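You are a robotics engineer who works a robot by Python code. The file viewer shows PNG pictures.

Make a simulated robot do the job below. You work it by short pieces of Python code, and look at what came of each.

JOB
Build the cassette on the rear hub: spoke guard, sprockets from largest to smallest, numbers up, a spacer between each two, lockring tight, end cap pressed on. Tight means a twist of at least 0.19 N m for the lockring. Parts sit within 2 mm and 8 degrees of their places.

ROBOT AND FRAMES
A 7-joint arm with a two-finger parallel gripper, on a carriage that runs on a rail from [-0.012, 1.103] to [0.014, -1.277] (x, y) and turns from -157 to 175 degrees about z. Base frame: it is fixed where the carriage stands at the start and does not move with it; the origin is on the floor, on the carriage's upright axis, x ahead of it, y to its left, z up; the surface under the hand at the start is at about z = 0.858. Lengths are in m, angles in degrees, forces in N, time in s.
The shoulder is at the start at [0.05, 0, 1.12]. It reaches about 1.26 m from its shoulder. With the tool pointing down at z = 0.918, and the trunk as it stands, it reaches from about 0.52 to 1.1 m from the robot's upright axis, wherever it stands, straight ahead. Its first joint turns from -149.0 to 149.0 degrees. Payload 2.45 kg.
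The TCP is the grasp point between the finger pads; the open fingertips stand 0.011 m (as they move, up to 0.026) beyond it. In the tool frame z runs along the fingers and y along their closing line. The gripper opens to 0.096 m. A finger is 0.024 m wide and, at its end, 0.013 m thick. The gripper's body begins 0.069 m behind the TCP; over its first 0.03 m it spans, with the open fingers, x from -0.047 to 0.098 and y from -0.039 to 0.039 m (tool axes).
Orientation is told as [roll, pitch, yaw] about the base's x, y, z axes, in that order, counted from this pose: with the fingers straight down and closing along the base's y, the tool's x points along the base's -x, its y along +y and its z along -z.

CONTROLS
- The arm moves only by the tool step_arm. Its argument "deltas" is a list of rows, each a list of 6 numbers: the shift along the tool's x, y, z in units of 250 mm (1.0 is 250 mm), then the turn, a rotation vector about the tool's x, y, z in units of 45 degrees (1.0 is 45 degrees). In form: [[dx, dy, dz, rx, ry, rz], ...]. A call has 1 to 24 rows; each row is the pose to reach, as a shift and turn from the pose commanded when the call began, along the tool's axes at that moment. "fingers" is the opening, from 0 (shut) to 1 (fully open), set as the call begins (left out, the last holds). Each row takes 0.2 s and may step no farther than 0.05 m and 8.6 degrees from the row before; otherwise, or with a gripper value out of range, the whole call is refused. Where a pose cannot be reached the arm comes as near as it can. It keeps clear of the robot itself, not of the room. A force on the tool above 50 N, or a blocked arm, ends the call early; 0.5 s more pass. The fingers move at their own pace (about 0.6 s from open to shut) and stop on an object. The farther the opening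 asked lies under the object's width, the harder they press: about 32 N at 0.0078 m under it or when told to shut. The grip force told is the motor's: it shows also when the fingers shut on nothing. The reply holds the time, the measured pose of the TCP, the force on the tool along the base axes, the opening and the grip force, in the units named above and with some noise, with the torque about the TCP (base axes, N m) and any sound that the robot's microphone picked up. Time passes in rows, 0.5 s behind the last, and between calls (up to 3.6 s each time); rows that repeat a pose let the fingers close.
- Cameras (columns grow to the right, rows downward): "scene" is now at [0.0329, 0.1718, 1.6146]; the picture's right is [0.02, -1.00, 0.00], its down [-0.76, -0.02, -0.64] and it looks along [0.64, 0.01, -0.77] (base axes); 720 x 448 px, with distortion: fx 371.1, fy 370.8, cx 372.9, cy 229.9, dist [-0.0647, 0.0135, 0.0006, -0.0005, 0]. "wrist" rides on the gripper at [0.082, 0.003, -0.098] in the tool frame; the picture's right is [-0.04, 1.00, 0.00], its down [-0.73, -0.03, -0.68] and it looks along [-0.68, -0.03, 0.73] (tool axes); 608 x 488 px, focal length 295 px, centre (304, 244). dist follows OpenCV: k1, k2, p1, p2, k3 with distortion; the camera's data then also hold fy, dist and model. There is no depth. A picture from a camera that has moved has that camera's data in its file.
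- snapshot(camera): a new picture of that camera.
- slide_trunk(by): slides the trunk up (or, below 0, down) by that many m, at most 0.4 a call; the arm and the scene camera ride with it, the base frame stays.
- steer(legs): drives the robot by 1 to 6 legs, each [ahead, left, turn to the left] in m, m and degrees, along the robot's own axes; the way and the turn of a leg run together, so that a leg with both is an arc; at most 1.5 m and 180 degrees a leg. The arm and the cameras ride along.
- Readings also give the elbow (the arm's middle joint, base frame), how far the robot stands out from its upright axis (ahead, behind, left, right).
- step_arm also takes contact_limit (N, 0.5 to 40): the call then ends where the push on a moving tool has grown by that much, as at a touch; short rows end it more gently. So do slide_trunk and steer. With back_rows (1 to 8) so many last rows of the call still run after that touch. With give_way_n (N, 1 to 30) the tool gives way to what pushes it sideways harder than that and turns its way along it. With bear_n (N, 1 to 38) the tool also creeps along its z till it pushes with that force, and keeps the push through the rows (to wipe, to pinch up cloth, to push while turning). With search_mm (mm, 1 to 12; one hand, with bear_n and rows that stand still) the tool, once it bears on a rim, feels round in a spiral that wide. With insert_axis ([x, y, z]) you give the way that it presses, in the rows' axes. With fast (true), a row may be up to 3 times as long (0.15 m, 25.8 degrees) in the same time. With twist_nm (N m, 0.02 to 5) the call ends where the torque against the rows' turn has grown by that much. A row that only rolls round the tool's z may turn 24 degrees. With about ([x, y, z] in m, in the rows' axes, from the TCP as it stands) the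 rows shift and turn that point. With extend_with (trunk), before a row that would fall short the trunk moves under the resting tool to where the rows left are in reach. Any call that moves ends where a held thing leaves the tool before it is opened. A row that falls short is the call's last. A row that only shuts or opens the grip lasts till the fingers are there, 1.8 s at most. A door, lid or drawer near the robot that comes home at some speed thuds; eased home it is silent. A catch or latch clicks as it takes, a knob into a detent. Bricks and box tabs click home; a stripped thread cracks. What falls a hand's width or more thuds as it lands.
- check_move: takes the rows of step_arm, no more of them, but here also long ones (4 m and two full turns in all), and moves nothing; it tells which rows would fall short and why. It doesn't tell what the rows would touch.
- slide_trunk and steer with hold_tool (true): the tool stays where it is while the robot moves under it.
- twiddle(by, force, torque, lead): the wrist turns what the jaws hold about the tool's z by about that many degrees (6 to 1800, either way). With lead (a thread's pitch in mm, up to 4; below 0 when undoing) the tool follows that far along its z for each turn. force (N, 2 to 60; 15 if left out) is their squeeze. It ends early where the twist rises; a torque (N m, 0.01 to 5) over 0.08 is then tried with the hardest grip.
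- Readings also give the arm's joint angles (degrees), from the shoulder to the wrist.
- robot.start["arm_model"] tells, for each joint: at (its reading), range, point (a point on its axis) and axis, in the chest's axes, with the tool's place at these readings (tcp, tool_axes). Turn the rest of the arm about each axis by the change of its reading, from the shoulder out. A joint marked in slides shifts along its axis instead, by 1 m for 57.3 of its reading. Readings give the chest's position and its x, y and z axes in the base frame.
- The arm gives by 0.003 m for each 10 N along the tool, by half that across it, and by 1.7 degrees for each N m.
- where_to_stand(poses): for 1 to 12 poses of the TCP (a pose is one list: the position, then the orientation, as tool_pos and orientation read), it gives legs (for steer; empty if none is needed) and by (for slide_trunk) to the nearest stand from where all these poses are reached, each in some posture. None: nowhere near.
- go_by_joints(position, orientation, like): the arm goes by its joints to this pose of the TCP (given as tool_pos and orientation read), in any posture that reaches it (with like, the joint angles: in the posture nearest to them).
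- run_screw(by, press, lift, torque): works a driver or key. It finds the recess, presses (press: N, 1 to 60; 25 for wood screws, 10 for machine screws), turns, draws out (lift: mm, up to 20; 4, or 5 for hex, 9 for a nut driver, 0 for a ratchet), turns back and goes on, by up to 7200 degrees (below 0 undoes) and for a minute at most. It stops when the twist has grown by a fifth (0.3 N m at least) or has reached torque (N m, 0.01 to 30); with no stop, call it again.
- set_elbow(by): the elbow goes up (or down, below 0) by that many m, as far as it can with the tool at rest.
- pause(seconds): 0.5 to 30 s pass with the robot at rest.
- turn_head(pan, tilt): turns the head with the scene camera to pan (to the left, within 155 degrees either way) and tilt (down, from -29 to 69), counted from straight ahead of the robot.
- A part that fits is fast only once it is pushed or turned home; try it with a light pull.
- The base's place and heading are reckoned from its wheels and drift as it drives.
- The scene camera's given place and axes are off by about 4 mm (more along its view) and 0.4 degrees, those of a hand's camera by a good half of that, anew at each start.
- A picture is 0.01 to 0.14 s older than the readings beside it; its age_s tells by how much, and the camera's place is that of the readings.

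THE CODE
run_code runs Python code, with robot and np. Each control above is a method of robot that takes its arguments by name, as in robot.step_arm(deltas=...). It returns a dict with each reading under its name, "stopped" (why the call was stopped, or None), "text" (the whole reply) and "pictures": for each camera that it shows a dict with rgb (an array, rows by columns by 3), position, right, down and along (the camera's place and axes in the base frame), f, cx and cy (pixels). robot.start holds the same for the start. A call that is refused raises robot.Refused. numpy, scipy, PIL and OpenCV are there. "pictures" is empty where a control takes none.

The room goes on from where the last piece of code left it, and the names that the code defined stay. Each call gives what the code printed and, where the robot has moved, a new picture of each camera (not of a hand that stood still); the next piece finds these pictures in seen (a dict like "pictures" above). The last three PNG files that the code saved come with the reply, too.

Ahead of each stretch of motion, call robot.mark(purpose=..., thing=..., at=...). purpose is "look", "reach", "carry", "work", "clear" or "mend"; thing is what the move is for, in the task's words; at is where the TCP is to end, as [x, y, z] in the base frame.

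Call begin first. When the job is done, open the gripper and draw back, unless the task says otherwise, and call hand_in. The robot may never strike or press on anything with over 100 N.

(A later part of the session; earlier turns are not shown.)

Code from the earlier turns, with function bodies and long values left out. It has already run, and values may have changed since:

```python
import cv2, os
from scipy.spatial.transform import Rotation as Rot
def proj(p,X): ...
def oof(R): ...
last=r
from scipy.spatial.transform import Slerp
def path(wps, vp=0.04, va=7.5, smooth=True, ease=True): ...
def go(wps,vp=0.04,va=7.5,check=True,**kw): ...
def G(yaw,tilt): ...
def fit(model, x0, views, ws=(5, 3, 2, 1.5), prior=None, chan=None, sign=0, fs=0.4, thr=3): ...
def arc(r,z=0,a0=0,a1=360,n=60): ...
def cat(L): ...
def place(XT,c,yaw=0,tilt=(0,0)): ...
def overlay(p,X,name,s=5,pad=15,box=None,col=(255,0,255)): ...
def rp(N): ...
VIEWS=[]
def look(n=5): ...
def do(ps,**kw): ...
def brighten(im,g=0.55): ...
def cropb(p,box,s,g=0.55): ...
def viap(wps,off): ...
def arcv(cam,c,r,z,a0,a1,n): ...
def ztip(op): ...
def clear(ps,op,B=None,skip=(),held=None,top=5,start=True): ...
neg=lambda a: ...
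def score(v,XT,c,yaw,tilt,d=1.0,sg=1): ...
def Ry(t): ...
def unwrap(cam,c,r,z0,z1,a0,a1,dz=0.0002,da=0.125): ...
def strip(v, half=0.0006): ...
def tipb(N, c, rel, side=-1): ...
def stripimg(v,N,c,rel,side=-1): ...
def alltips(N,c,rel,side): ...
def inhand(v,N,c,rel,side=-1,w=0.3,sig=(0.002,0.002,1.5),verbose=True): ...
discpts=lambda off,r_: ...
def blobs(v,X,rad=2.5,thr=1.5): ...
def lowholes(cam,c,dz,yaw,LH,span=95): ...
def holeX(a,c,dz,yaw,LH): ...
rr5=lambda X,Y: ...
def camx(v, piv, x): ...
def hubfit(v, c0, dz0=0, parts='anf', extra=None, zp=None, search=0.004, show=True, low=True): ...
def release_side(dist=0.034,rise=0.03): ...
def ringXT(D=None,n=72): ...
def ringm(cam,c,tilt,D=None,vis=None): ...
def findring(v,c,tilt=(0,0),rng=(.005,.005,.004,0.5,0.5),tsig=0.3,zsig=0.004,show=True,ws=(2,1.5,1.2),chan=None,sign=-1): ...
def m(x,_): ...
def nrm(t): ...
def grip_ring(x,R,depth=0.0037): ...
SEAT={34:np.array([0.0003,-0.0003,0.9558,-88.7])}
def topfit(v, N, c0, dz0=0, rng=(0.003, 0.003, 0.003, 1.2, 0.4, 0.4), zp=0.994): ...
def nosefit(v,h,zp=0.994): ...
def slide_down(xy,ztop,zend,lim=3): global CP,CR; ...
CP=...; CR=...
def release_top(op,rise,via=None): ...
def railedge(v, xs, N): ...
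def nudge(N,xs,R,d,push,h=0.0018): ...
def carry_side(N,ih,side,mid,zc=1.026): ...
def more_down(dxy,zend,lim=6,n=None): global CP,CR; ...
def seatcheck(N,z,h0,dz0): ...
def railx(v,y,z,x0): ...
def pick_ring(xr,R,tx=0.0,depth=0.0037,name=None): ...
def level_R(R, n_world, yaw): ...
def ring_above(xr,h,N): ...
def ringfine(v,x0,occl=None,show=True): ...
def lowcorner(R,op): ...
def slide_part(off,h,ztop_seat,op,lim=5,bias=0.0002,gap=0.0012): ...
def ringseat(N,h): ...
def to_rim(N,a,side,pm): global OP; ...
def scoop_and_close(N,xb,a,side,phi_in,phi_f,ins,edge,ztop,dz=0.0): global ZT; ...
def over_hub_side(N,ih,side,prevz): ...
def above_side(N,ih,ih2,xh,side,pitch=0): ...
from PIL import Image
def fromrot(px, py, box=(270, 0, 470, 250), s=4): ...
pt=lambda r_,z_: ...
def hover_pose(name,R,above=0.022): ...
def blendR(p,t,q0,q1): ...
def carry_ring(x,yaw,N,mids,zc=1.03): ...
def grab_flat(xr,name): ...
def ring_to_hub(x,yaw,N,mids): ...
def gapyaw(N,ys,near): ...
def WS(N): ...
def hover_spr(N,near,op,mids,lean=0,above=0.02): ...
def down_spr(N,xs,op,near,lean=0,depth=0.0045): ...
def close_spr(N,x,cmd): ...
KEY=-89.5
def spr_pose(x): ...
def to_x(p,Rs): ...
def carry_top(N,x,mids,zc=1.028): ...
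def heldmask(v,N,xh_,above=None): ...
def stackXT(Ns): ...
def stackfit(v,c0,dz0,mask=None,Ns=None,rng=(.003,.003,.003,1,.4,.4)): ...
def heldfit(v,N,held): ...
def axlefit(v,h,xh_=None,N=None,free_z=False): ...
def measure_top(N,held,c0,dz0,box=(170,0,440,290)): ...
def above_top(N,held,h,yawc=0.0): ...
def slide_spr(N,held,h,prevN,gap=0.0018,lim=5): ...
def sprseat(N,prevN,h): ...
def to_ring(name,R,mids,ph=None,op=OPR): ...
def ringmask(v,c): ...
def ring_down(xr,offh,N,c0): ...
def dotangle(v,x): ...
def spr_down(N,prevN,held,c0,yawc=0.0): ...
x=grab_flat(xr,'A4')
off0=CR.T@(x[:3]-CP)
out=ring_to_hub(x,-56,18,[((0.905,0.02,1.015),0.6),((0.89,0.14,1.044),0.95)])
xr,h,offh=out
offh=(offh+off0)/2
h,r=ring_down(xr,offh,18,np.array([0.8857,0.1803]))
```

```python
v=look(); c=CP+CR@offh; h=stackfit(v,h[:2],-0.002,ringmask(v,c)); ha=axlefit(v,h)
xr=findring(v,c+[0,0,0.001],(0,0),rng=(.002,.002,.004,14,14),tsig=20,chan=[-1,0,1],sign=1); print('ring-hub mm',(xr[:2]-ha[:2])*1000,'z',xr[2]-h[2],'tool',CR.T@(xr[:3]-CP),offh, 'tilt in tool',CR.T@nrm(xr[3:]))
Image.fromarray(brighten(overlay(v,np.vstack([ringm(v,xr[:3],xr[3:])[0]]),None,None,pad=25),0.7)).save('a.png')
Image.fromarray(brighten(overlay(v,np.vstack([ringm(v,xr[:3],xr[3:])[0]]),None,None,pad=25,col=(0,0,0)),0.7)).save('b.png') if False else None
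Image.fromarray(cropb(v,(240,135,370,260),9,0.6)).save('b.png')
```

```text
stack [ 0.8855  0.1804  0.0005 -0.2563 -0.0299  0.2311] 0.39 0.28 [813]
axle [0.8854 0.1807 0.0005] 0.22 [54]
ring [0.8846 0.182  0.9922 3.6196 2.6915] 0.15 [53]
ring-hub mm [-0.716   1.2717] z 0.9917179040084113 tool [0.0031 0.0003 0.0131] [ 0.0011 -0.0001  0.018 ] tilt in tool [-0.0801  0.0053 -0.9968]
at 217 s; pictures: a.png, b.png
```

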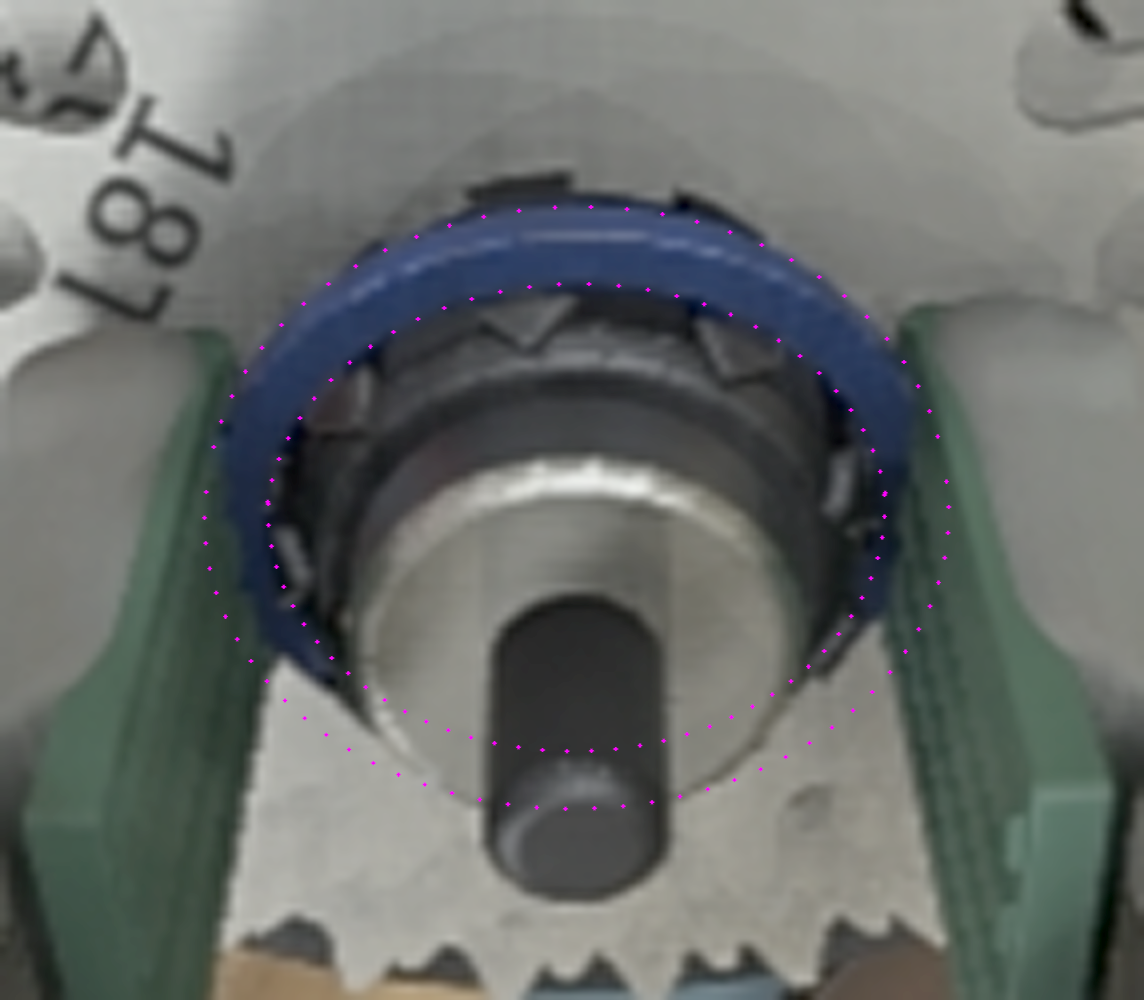

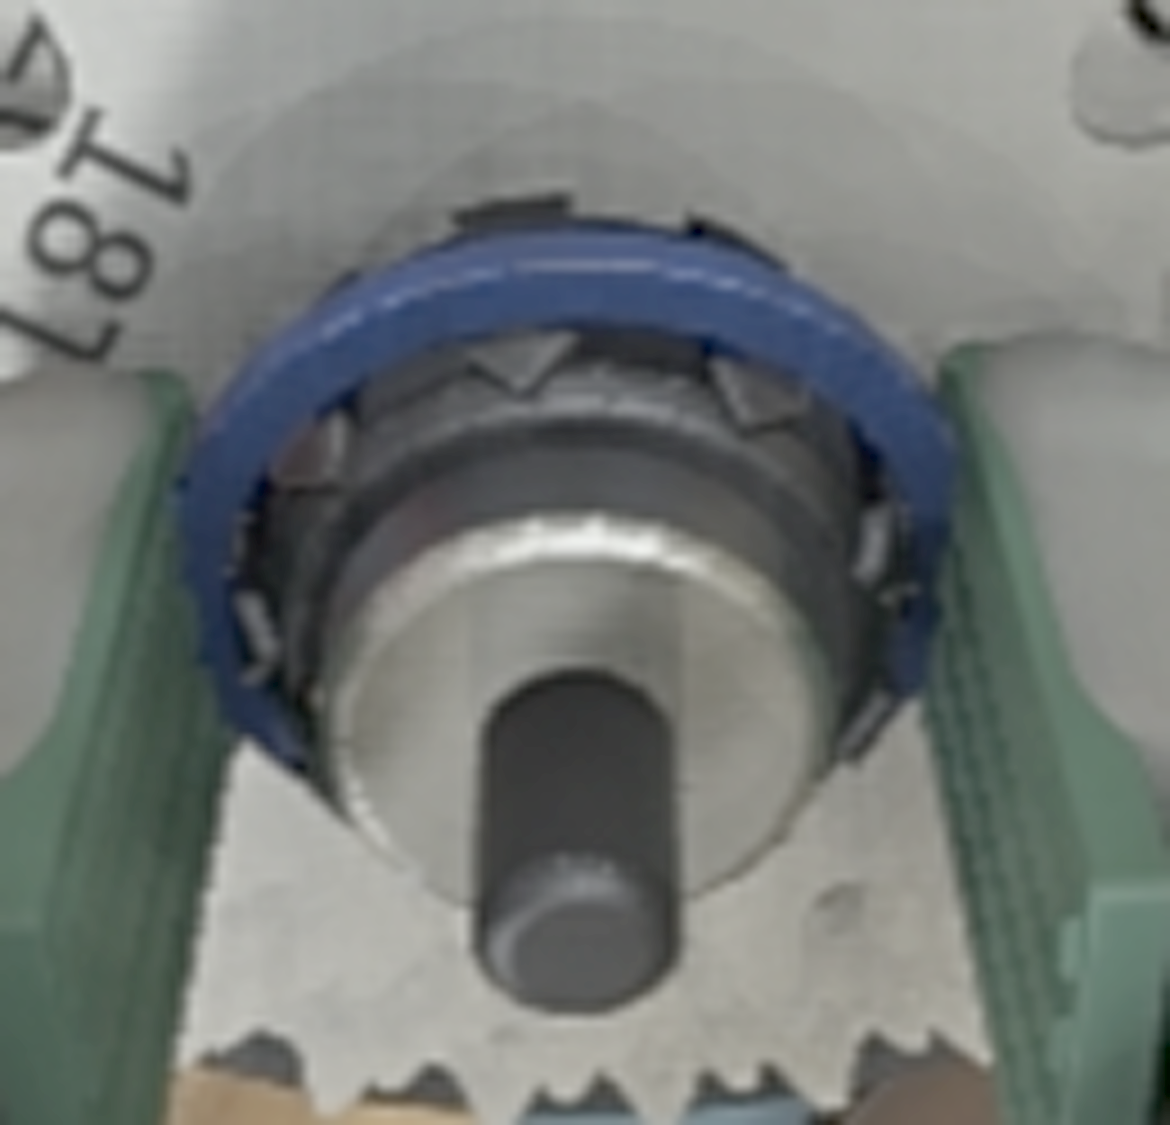

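```python
r=release_top(0.052,0.05); h=ringseat(18,h)
```

```text
{'stopped': None, 'clock': 219.1, 'tool_pos': [0.8874, 0.1797, 1.0545], 'orientation': [0.3, 0.0, -56.2], 'wrist_force': [-0.2, 1.4, -1.1], 'moment': [0.03, -0.01, 0.04], 'opening': 0.0522, 'grip_force': 0.0, 'joint angles': [6.9, 100.1, 11.4, 11.5, 0.2, -99.9, 49.2], 'robot x, y, heading': [-0.0022, 0.2814, 0.0], 'chest position': [-0.0029, 0.2809, 1.1203]}
{"joints allow a turn about the tool's z of": [120.0, -220.0]}
  meas-cmd mm [ 1.3066  0.4657 -0.8   ] deg [ 0.1895 -0.1202 -0.1998]
18 [  0.8853   0.1801   0.9781 -88.0679   0.0624  -0.0942] score 0.46 res 0.16 [189]
hub [ 0.8853  0.1801  0.0009  0.0624 -0.0942  0.197 ]
at 219 s; pictures: scene, wrist, a.png
```

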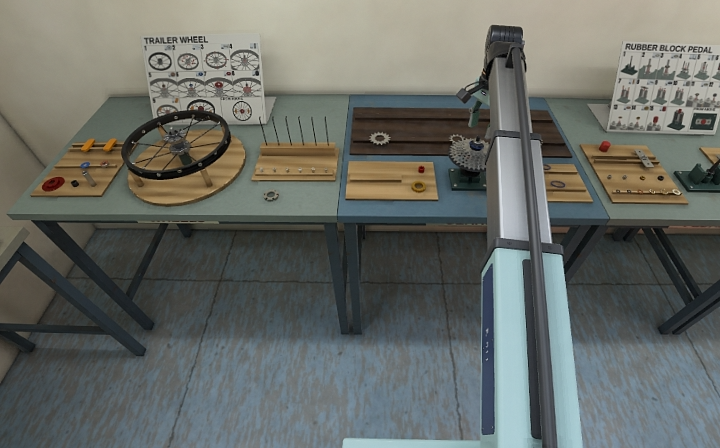

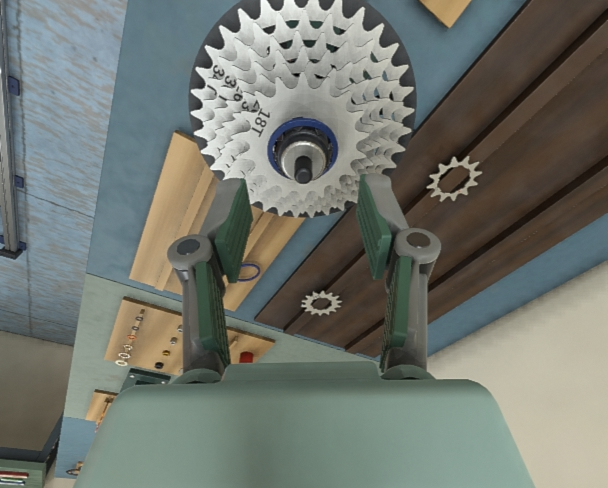

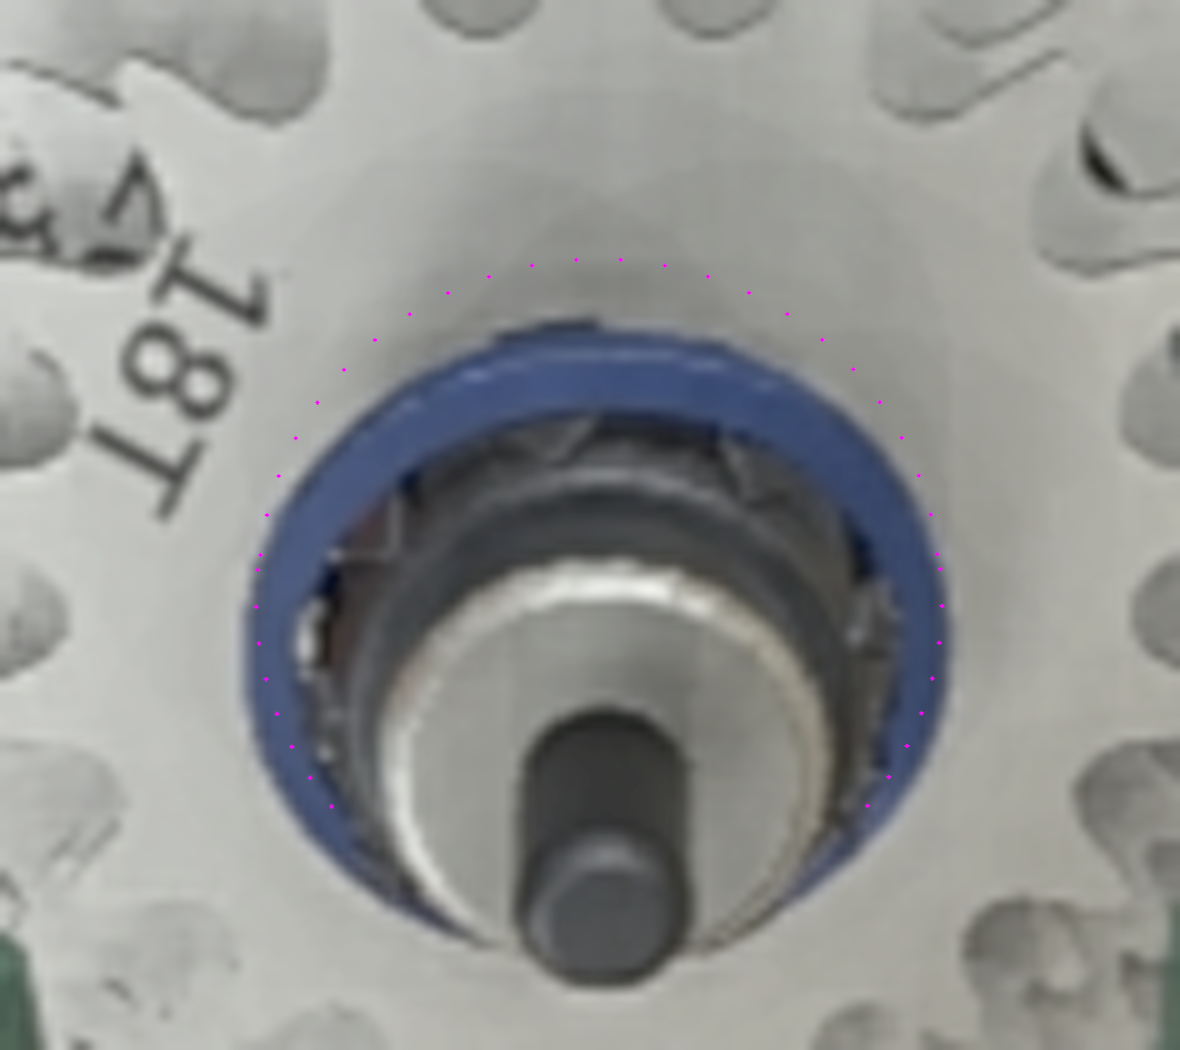

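```python
v=VIEWS[-1]; hs=stackfit(v,h[:2],h[2],ringmask(v,np.r_[h[:2],0.985])); ha=axlefit(v,hs)
m=np.zeros(v['mask'].shape,np.uint8)
X=np.vstack([arc(0.0128,1.0+hs[2])[0],arc(0.0128,0.993+hs[2])[0],arc(0.005,1.0155+hs[2])[0]])+np.r_[ha[:2],0]; cv2.fillConvexPoly(m,cv2.convexHull(proj(v,X).round().astype(np.int32)),1)
q=dict(v); q['mask']=v['mask']|(m>0)
def ringouter(q,c,tilt,th=0.0025):
    n=nrm(tilt); R=Rot.from_rotvec(np.radians([tilt[0],tilt[1],0])).as_matrix(); u=R.T@(q['position']-c); a0=np.degrees(np.arctan2(u[1],u[0]))
    return place(cat([arc(0.0208,-th+0.0002,a0-75,a0+75,40),arc(0.0208,0,a0+85,a0+275,50)]),c,0,tilt)
best=[]
for tx in (-8,0,8):
  for ty in (-8,0,8):
    q.pop('_lin',None)
    xx,e,n=fit(lambda x,_:(q,)+ringouter(q,x[:3],x[3:]),np.r_[ha[:2],0.987+hs[2],tx,ty],[q],ws=(4,3,2,1.5,1.2),prior=lambda x:(x[:2]-ha[:2])/0.0002,thr=10)
    best.append((e,n,xx))
for e,n,xx in best: print(round(e,2),n,((xx[:2]-ha[:2])*1000).round(2),(xx[2]-hs[2]).round(4),xx[3:].round(1))
xx=min(best,key=lambda b:b[0])[2]; n_=nrm(xx[3:]); print('high side dir',np.degrees(np.arctan2(-n_[1],-n_[0])),'camera dir',np.degrees(np.arctan2(CR[1,0],CR[0,0])))
Image.fromarray(brighten(overlay(v,ringouter(q,xx[:3],xx[3:])[0],None,None,pad=15),0.7)).save('a.png')
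s=robot.snapshot(camera='scene')['pictures']['scene']; Image.fromarray(s['rgb'][130:175,450:500]).resize((1000,900),Image.BICUBIC).save('b.png')
```

```text
stack [ 0.8853  0.1802  0.0012 -0.0597 -0.0024  0.2399] 0.47 0.27 [1047]
axle [0.8853 0.1805 0.0012] 0.18 [53]
0.08 [74] [ 0.02 -0.47] 0.9867 [6.9 7.2]
0.08 [74] [ 0.02 -0.47] 0.9867 [6.9 7.2]
0.08 [74] [ 0.02 -0.47] 0.9867 [6.9 7.2]
0.08 [74] [ 0.02 -0.47] 0.9867 [6.9 7.2]
0.08 [74] [ 0.02 -0.47] 0.9867 [6.9 7.2]
0.08 [74] [ 0.02 -0.47] 0.9867 [6.9 7.2]
0.08 [74] [ 0.02 -0.47] 0.9867 [6.9 7.2]
0.08 [74] [ 0.02 -0.47] 0.9867 [6.9 7.2]
0.08 [74] [ 0.02 -0.47] 0.9867 [6.9 7.2]
high side dir 136.28105066065547 camera dir 123.99992555717026
at 219 s; pictures: a.png, b.png
```

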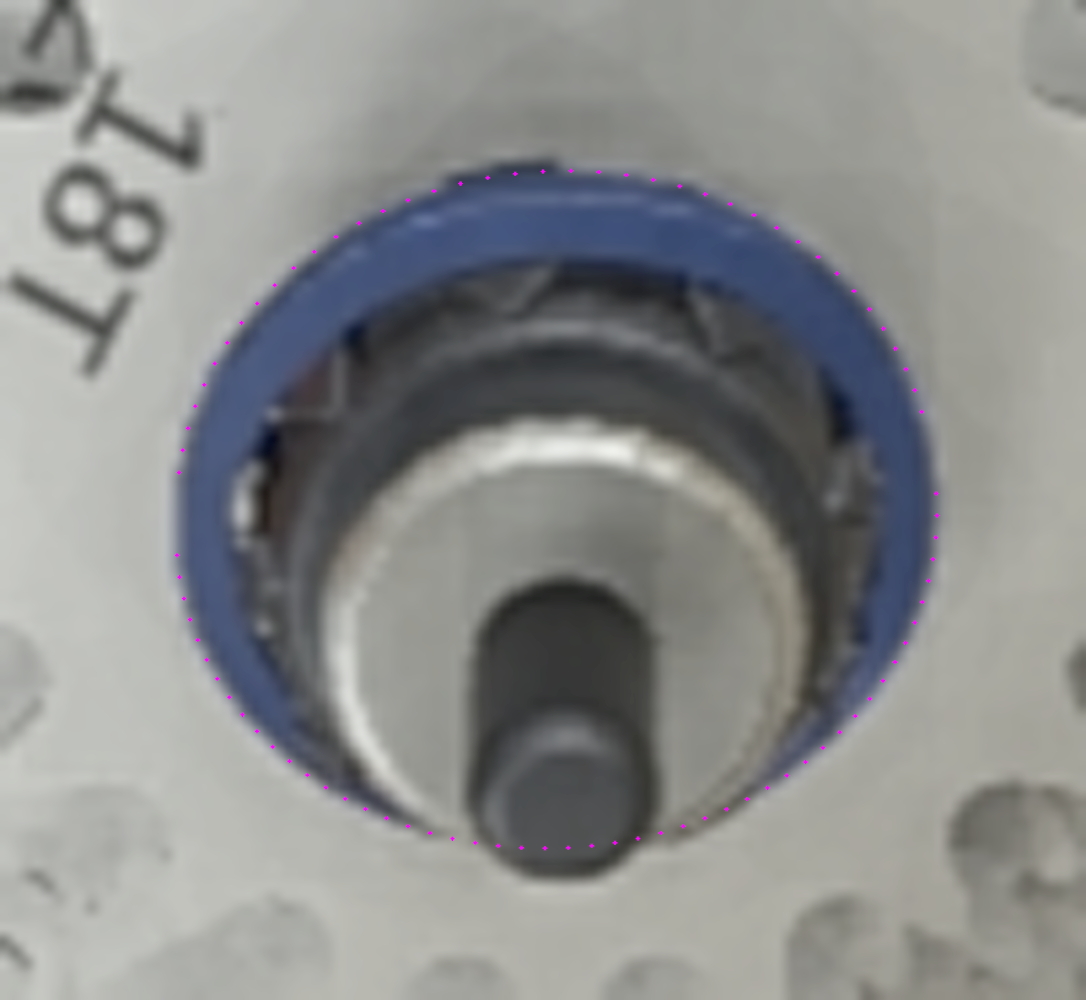

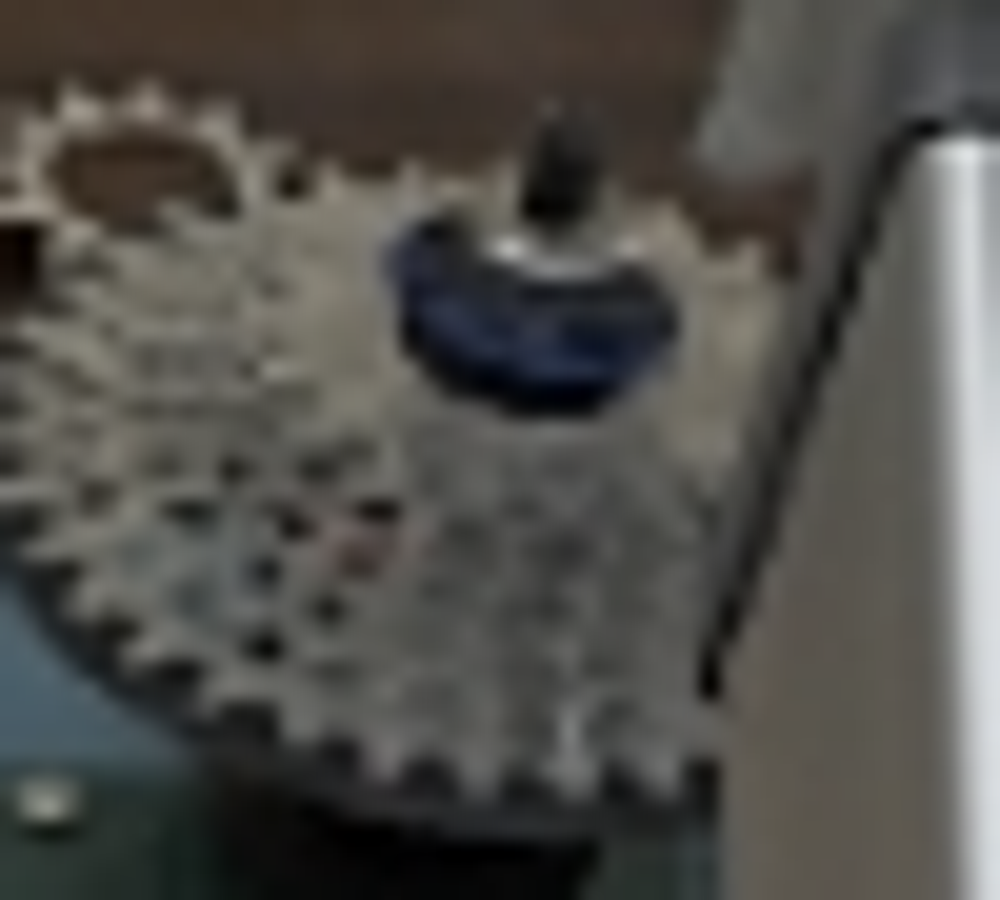

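```python
opp=0.0362; R=G(-58,0); tipo=np.array([0,0,ztip(opp)])
p=np.r_[0.8854,0.1803,0.9965]-R@tipo
robot.mark(purpose='mend',thing='spacer, cocked on the splines',at=list(map(float,p-[0,0,0.016])))
r=go([(p,R)],vp=0.012,fingers=opp/0.096)
v=look(); h=stackfit(v,[0.8854,0.1803],0,ringmask(v,np.r_[0.8854,0.1803,0.986])); ha=axlefit(v,h); h[:2]=h[:2]*0.3+ha[:2]*0.7
print('d mm',(h[:2]-(CP+CR@tipo)[:2])*1000); Image.fromarray(cropb(v,(230,115,380,260),7,0.6)).save('b.png')
```

```text
{'stopped': None, 'clock': 220.3, 'tool_pos': [0.8864, 0.1803, 1.0205], 'orientation': [0.4, 0.1, -57.9], 'wrist_force': [0.8, -0.6, 0.5], 'moment': [0.01, -0.02, 0.01], 'opening': 0.0362, 'grip_force': 0.0, 'joint angles': [6.8, 98.0, 11.2, 11.3, 0.2, -97.9, 51.0], 'robot x, y, heading': [-0.0022, 0.2814, 0.0], 'chest position': [-0.0029, 0.2809, 1.1203]}
{"joints allow a turn about the tool's z of": [120.0, -220.0]}
  meas-cmd mm [ 1.      0.     -1.3158] deg [ 0.297  -0.286   0.0997]
stack [ 0.8855  0.1805 -0.0016 -0.1989  0.0182 -0.0335] 0.42 0.25 [871]
axle [ 0.8854  0.1808 -0.0016] 0.19 [53]
d mm [0.0381 0.4335]
at 220 s; pictures: scene, wrist, b.png
```

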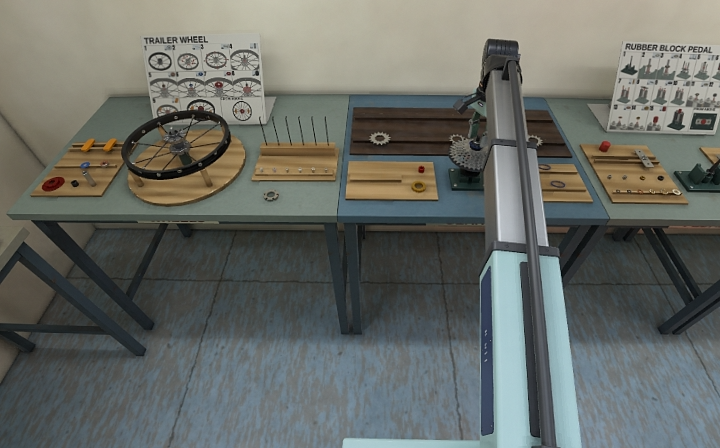

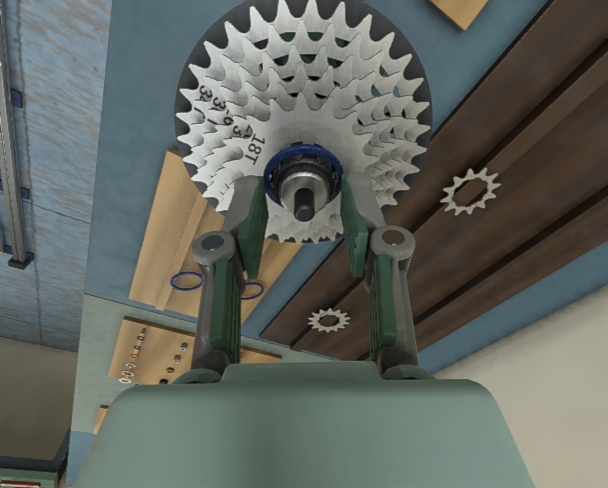

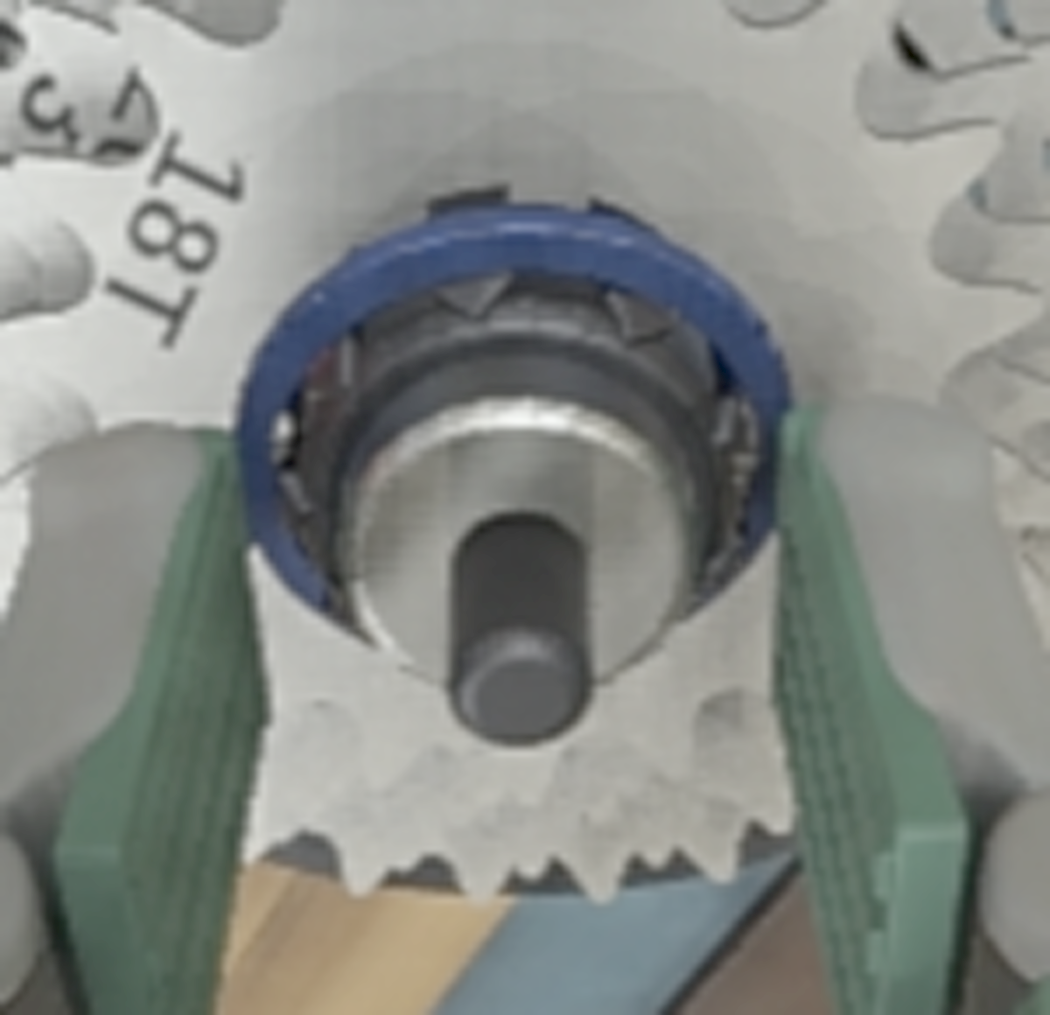

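```python
r=more_down(np.array([0.0,0.0004]),0.981+ztip(opp),lim=8,n=5)
v=look(); h=stackfit(v,h[:2],0,ringmask(v,np.r_[h[:2],0.984])); print('tips z',CP[2]-ztip(opp)-h[2])
z=SEAT[18][2]+h[2]
X=np.vstack([arcv(v,h[:2],0.0208,z+0.0002,-80,80,24)[0]])
Image.fromarray(brighten(overlay(v,X,None,7,box=(230,115,380,260)),0.7)).save('a.png')
```

```text
{'stopped': None, 'clock': 221.9, 'tool_pos': [0.8874, 0.18, 1.0067], 'orientation': [0.4, 0.0, -57.9], 'wrist_force': [-0.4, 0.4, -0.5], 'moment': [-0.01, -0.03, 0.02], 'opening': 0.0362, 'grip_force': 0.0, 'joint angles': [6.8, 97.0, 11.2, 11.3, 0.2, -96.8, 51.0], 'robot x, y, heading': [-0.0022, 0.2814, 0.0], 'chest position': [-0.0028, 0.2809, 1.1203]}
{"joints allow a turn about the tool's z of": [120.0, -220.0]}
  meas-cmd mm [ 2.     -0.7     0.3842] deg [ 0.2123 -0.339   0.1   ]
stack [ 0.8846  0.181  -0.0018 -0.2761  0.0208 -0.013 ] 0.4 0.28 [823]
tips z 0.9828428991737866
at 222 s; pictures: scene, wrist, a.png
```

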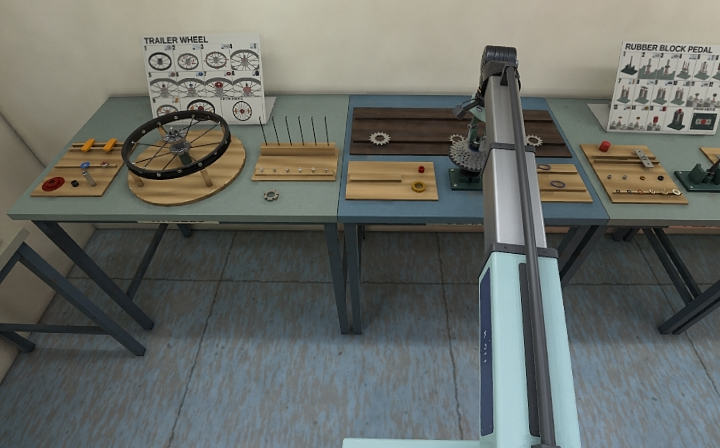

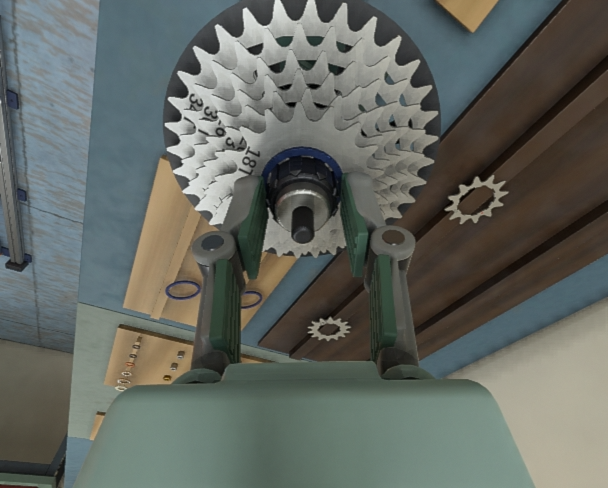

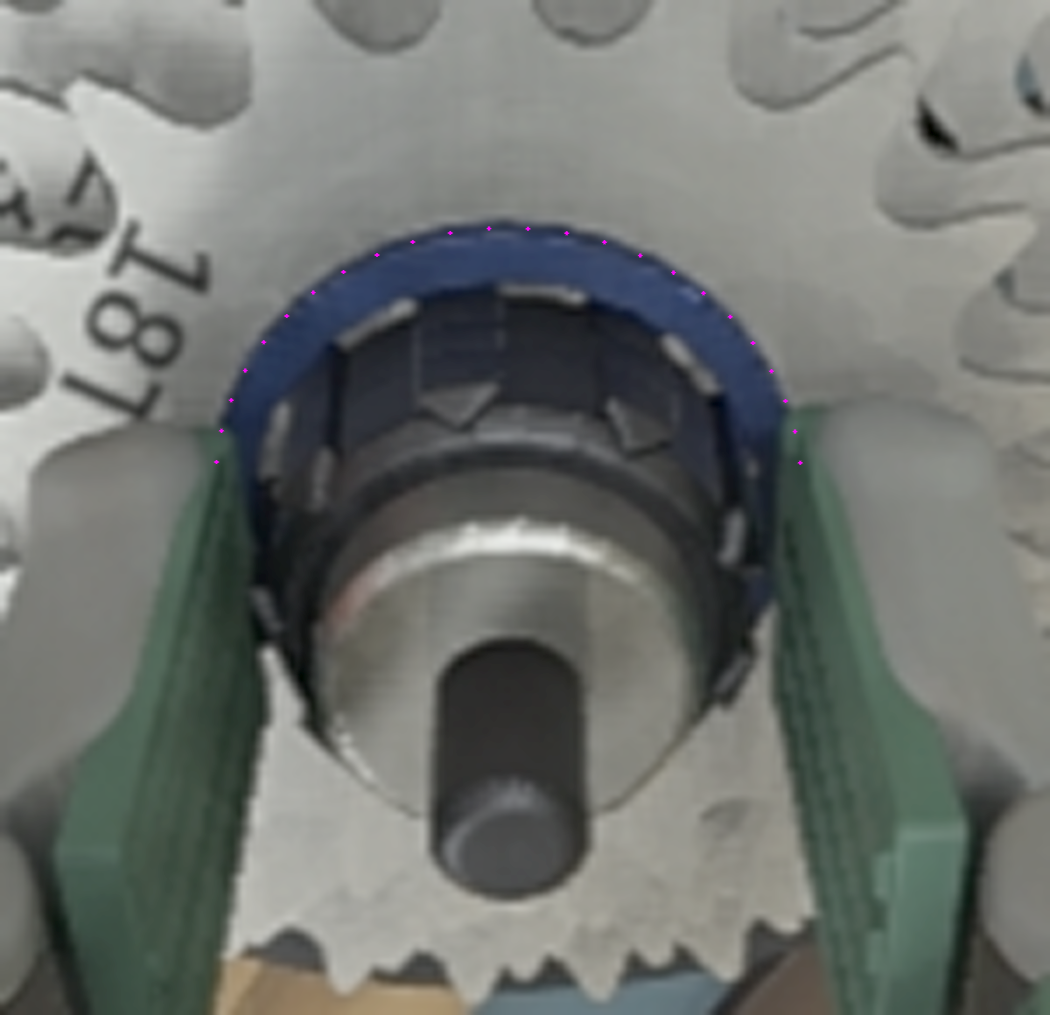

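```python
print(WS(16))
xs=hover_spr(16,-47,0.085,[((0.8854,0.1807,1.05),0.0),((0.93,0.25,1.06),0.2),((1.05,0.43,0.97),0.85)])
if xs is not None: print(dotangle(VIEWS[-1],xs))
```

```text
0.07117212357677559
-46.88897262844185 12 [(('finger', 's18'), np.float64(14.3), 0), (('finger', 's20'), np.float64(18.1), 0), (('finger', 16), np.float64(21.0), 12), (('finger', 's23'), np.float64(22.2), 0)]
{'stopped': None, 'clock': 224.9, 'tool_pos': [1.0674, 0.4529, 0.907], 'orientation': [0.0, -0.1, -46.9], 'wrist_force': [-0.9, -0.6, 0.1], 'moment': [-0.02, 0.01, 0.01], 'opening': 0.0853, 'grip_force': 0.1, 'joint angles': [-9.6, 90.2, 16.4, 16.5, 0.0, -90.0, 56.5], 'robot x, y, heading': [-0.0022, 0.2813, 0.0], 'chest position': [-0.0028, 0.2808, 1.1203]}
{"joints allow a turn about the tool's z of": [110.0, -220.0]}
  meas-cmd mm [-0.6481 -0.9305  0.6005] deg [-0.073  -0.0683 -0.011 ]
16 [  1.0688   0.4536   0.8701 -69.3132   0.0538   0.0631] score 0.94 res 0.18 [198]
(np.float64(58.7), np.float64(4.0), np.float64(0.018))
at 225 s; pictures: scene, wrist, a.png
```

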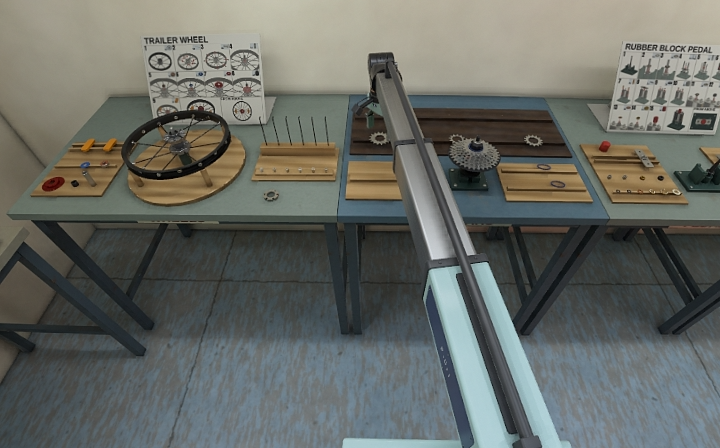

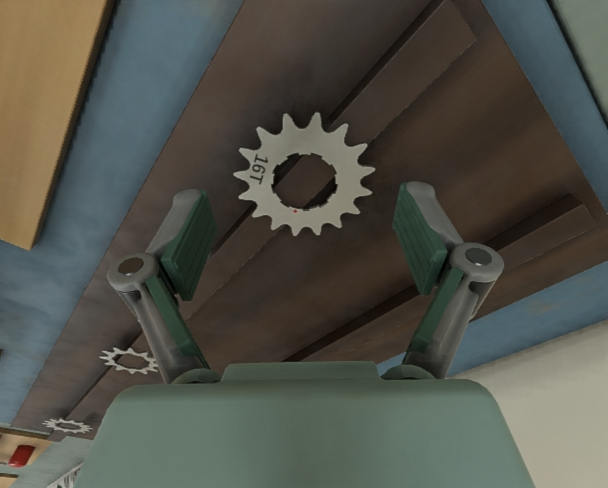

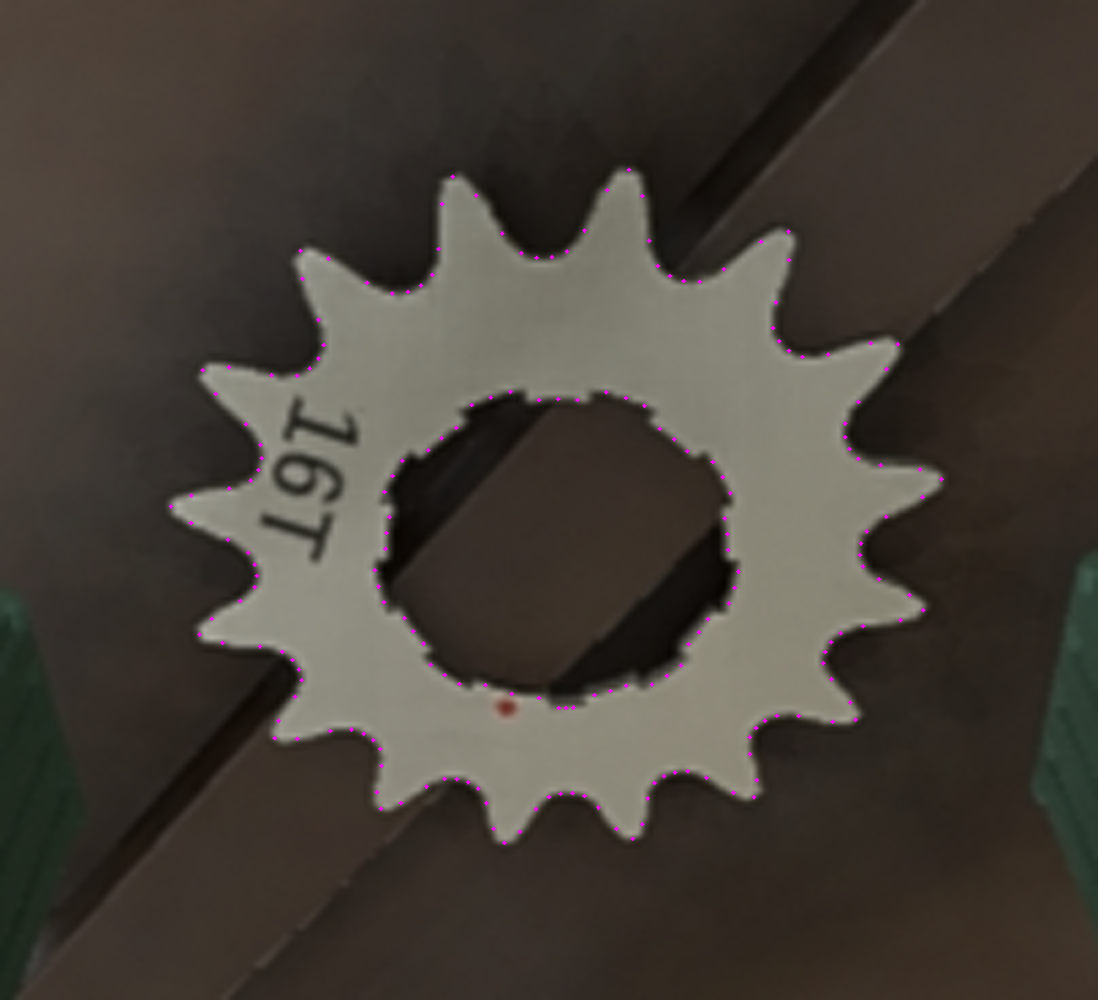

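```python
x,t=down_spr(16,xs,0.085,-47,depth=0.004)
if abs(t[0])<0.002 and abs(t[1])<0.002 and 0.0025<ztip(WS(16))-t[2]<0.007: x=close_spr(16,x,WS(16)-0.007)
```

```text
[(('finger', 'boards'), np.float64(9.9), 5), (('finger', 'nearrail'), np.float64(11.6), 5), (('finger', 'table'), np.float64(17.7), 5)]
{'stopped': None, 'clock': 226.6, 'tool_pos': [1.0693, 0.4536, 0.8858], 'orientation': [0.0, -0.1, -46.9], 'wrist_force': [-0.5, 0.0, -0.1], 'moment': [-0.01, -0.05, 0.03], 'opening': 0.0853, 'grip_force': 0.1, 'joint angles': [-9.6, 89.0, 16.5, 16.6, 0.0, -88.9, 56.5], 'robot x, y, heading': [-0.0022, 0.2814, 0.0], 'chest position': [-0.0029, 0.2808, 1.1203]}
{"joints allow a turn about the tool's z of": [110.0, -220.0]}
  meas-cmd mm [ 0.459  -0.0011  0.8939] deg [-0.073  -0.0684 -0.0868]
16 [  1.0678   0.4531   0.8702 -69.2006   0.0936   0.1559] score 0.94 res 0.18 [198]
mid in tool [ 0.0003 -0.001   0.0156] depth mm 4.029137600419758
{'stopped': None, 'clock': 227.4, 'tool_pos': [1.0692, 0.4536, 0.8861], 'orientation': [0.0, -0.1, -46.9], 'wrist_force': [-0.2, 0.1, 0.9], 'moment': [-0.02, 0.04, 0.0], 'opening': 0.0667, 'grip_force': 7.0, 'joint angles': [-9.6, 89.0, 16.5, 16.6, 0.0, -88.9, 56.5], 'robot x, y, heading': [-0.0022, 0.2814, 0.0], 'chest position': [-0.0029, 0.2808, 1.1203]}
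{'mean force': [-0.2, -0.28, 0.63], "joints allow a turn about the tool's z of": [110.0, -220.0]}
  meas-cmd mm [ 0.359  -0.0011  1.1939] deg [-0.073  -0.0684 -0.0868]
16 [  1.0684   0.4539   0.87   -68.7424   0.1091  -0.367 ] score 0.86 res 0.18 [182]
top in tool [ 0.0005 -0.0001  0.0149] depth mm 4.938671694219755
at 227 s; pictures: scene, wrist, a.png
```

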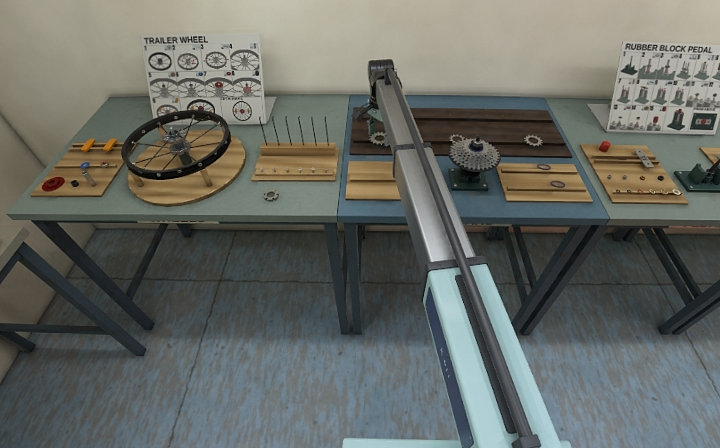

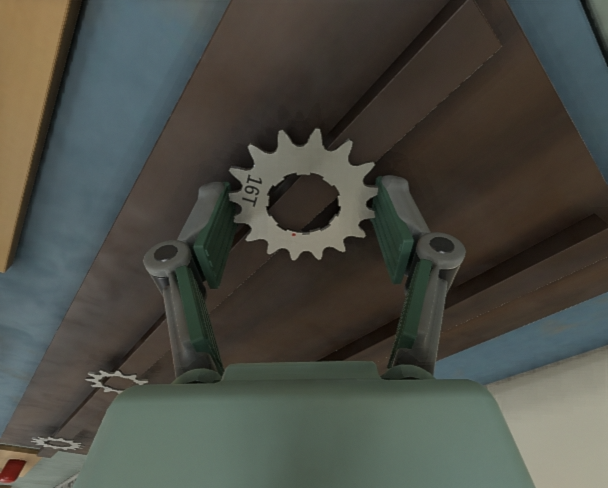

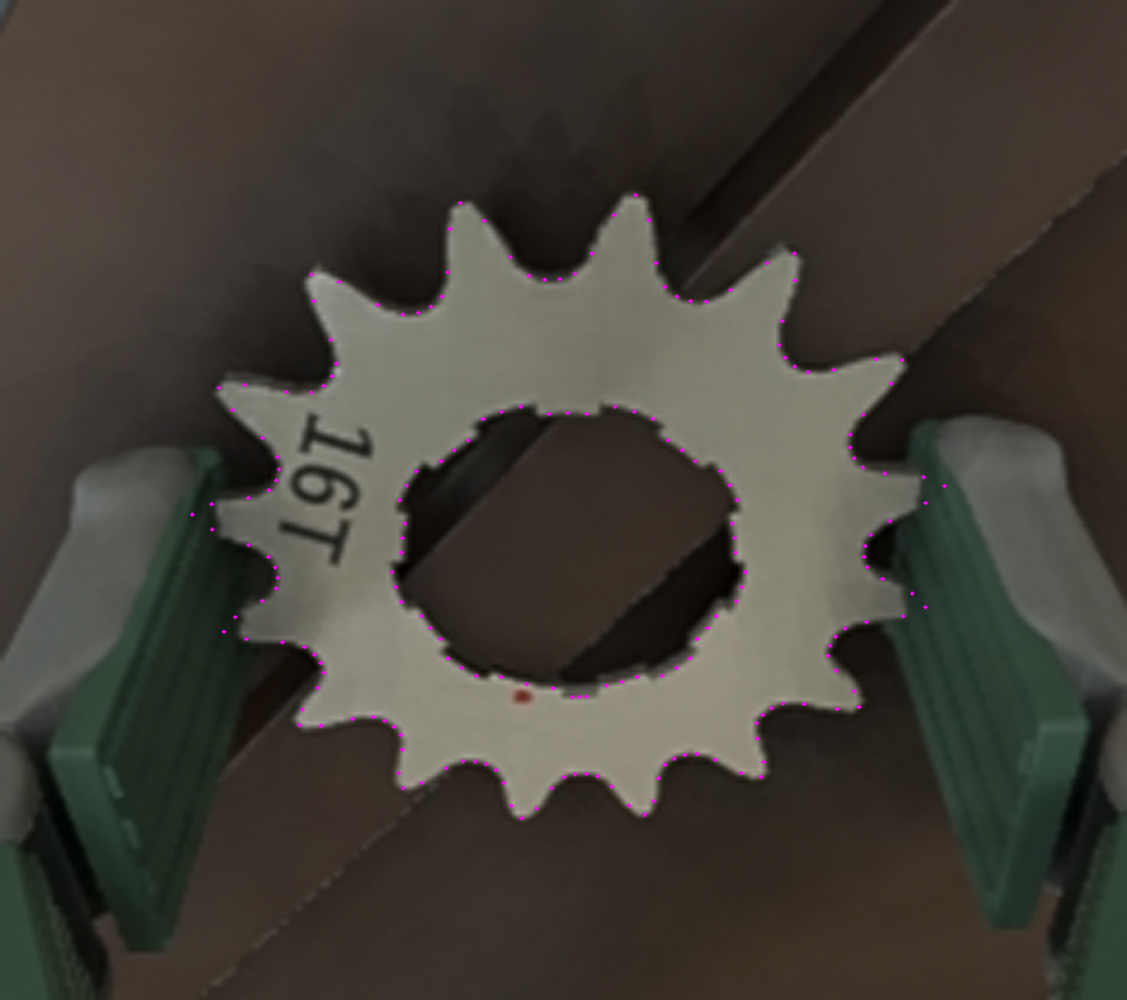

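```python
def carry_top(N,x,mids,zc=1.028,**kw):
    off=CR.T@(x[:3]-CP); Rel=CR.T@spr_pose(x); R=Rot.from_euler('z',KEY,degrees=True).as_matrix()@Rel.T
    sl=Slerp([0,1],Rot.from_matrix([CR,R]))
    wps=viap([(x[:3]+[-0.004,0,0.05],CR.copy())]+[(m_,sl(t).as_matrix()) for m_,t in mids]+[((0.8857,0.181,zc),R)],off)
    a=np.linspace(0,6.28,24); held=off+(np.c_[np.cos(a),np.sin(a),0*a]*(rp(N)+0.004))@Rel.T
    ps=path(wps,0.035,7); cl=clear(ps[1:],last['opening'],held=held,start=False,top=4); print(len(ps),cl,oof(R))
    if cl[0][1]<8: return None
    robot.mark(purpose='carry',thing='%d-tooth sprocket'%N,at=list(map(float,ps[-1][0])))
    r=do(ps,**kw); return off,Rel
held=carry_top(16,x,[((0.99,0.33,1.01),0.5),((0.91,0.22,1.04),0.92)],fingers=0.061/0.096)
if held: h,xk,x0=measure_top(16,held,[0.8855,0.181],0)
```

```text
13 [(('finger', 'axle'), np.float64(15.0), 9.7), (('held', 'axle'), np.float64(19.7), 9.7), (('finger', 'hub'), np.float64(26.7), 11), (('held', 'hub'), np.float64(32.5), 10.3)] [ -0.3423   0.1716 -67.5712]
{'stopped': None, 'clock': 230.6, 'tool_pos': [0.8874, 0.181, 1.0438], 'orientation': [0.0, 0.1, -67.5], 'wrist_force': [0.5, 0.3, 0.3], 'moment': [-0.04, 0.03, 0.03], 'opening': 0.0667, 'grip_force': 20.6, 'joint angles': [6.8, 99.4, 11.4, 11.5, 0.1, -99.4, 60.5], 'robot x, y, heading': [-0.0022, 0.2814, 0.0], 'chest position': [-0.0028, 0.2809, 1.1203]}
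{"joints allow a turn about the tool's z of": [110.0, -230.0]}
  meas-cmd mm [1.3414 0.4525 0.857 ] deg [ 0.0646 -0.3436  0.0704]
held [  0.8857   0.181    1.0278 -89.5108  -0.0789  -0.1273] 0.16 [180] shift in tool mm [-0.024  -0.0269  0.2224] deg [-0.0108 -0.0789 -0.1273]
stack [ 0.8844  0.1808 -0.0007 -0.0239  0.2345 -0.1603] 0.36 0.25 [703]
axle [ 0.8844  0.1811 -0.0007] 0.18 [34]
d mm [-1.3139  0.0578] yaw err -0.14950342259469096
at 231 s; pictures: scene, wrist, a.png
```

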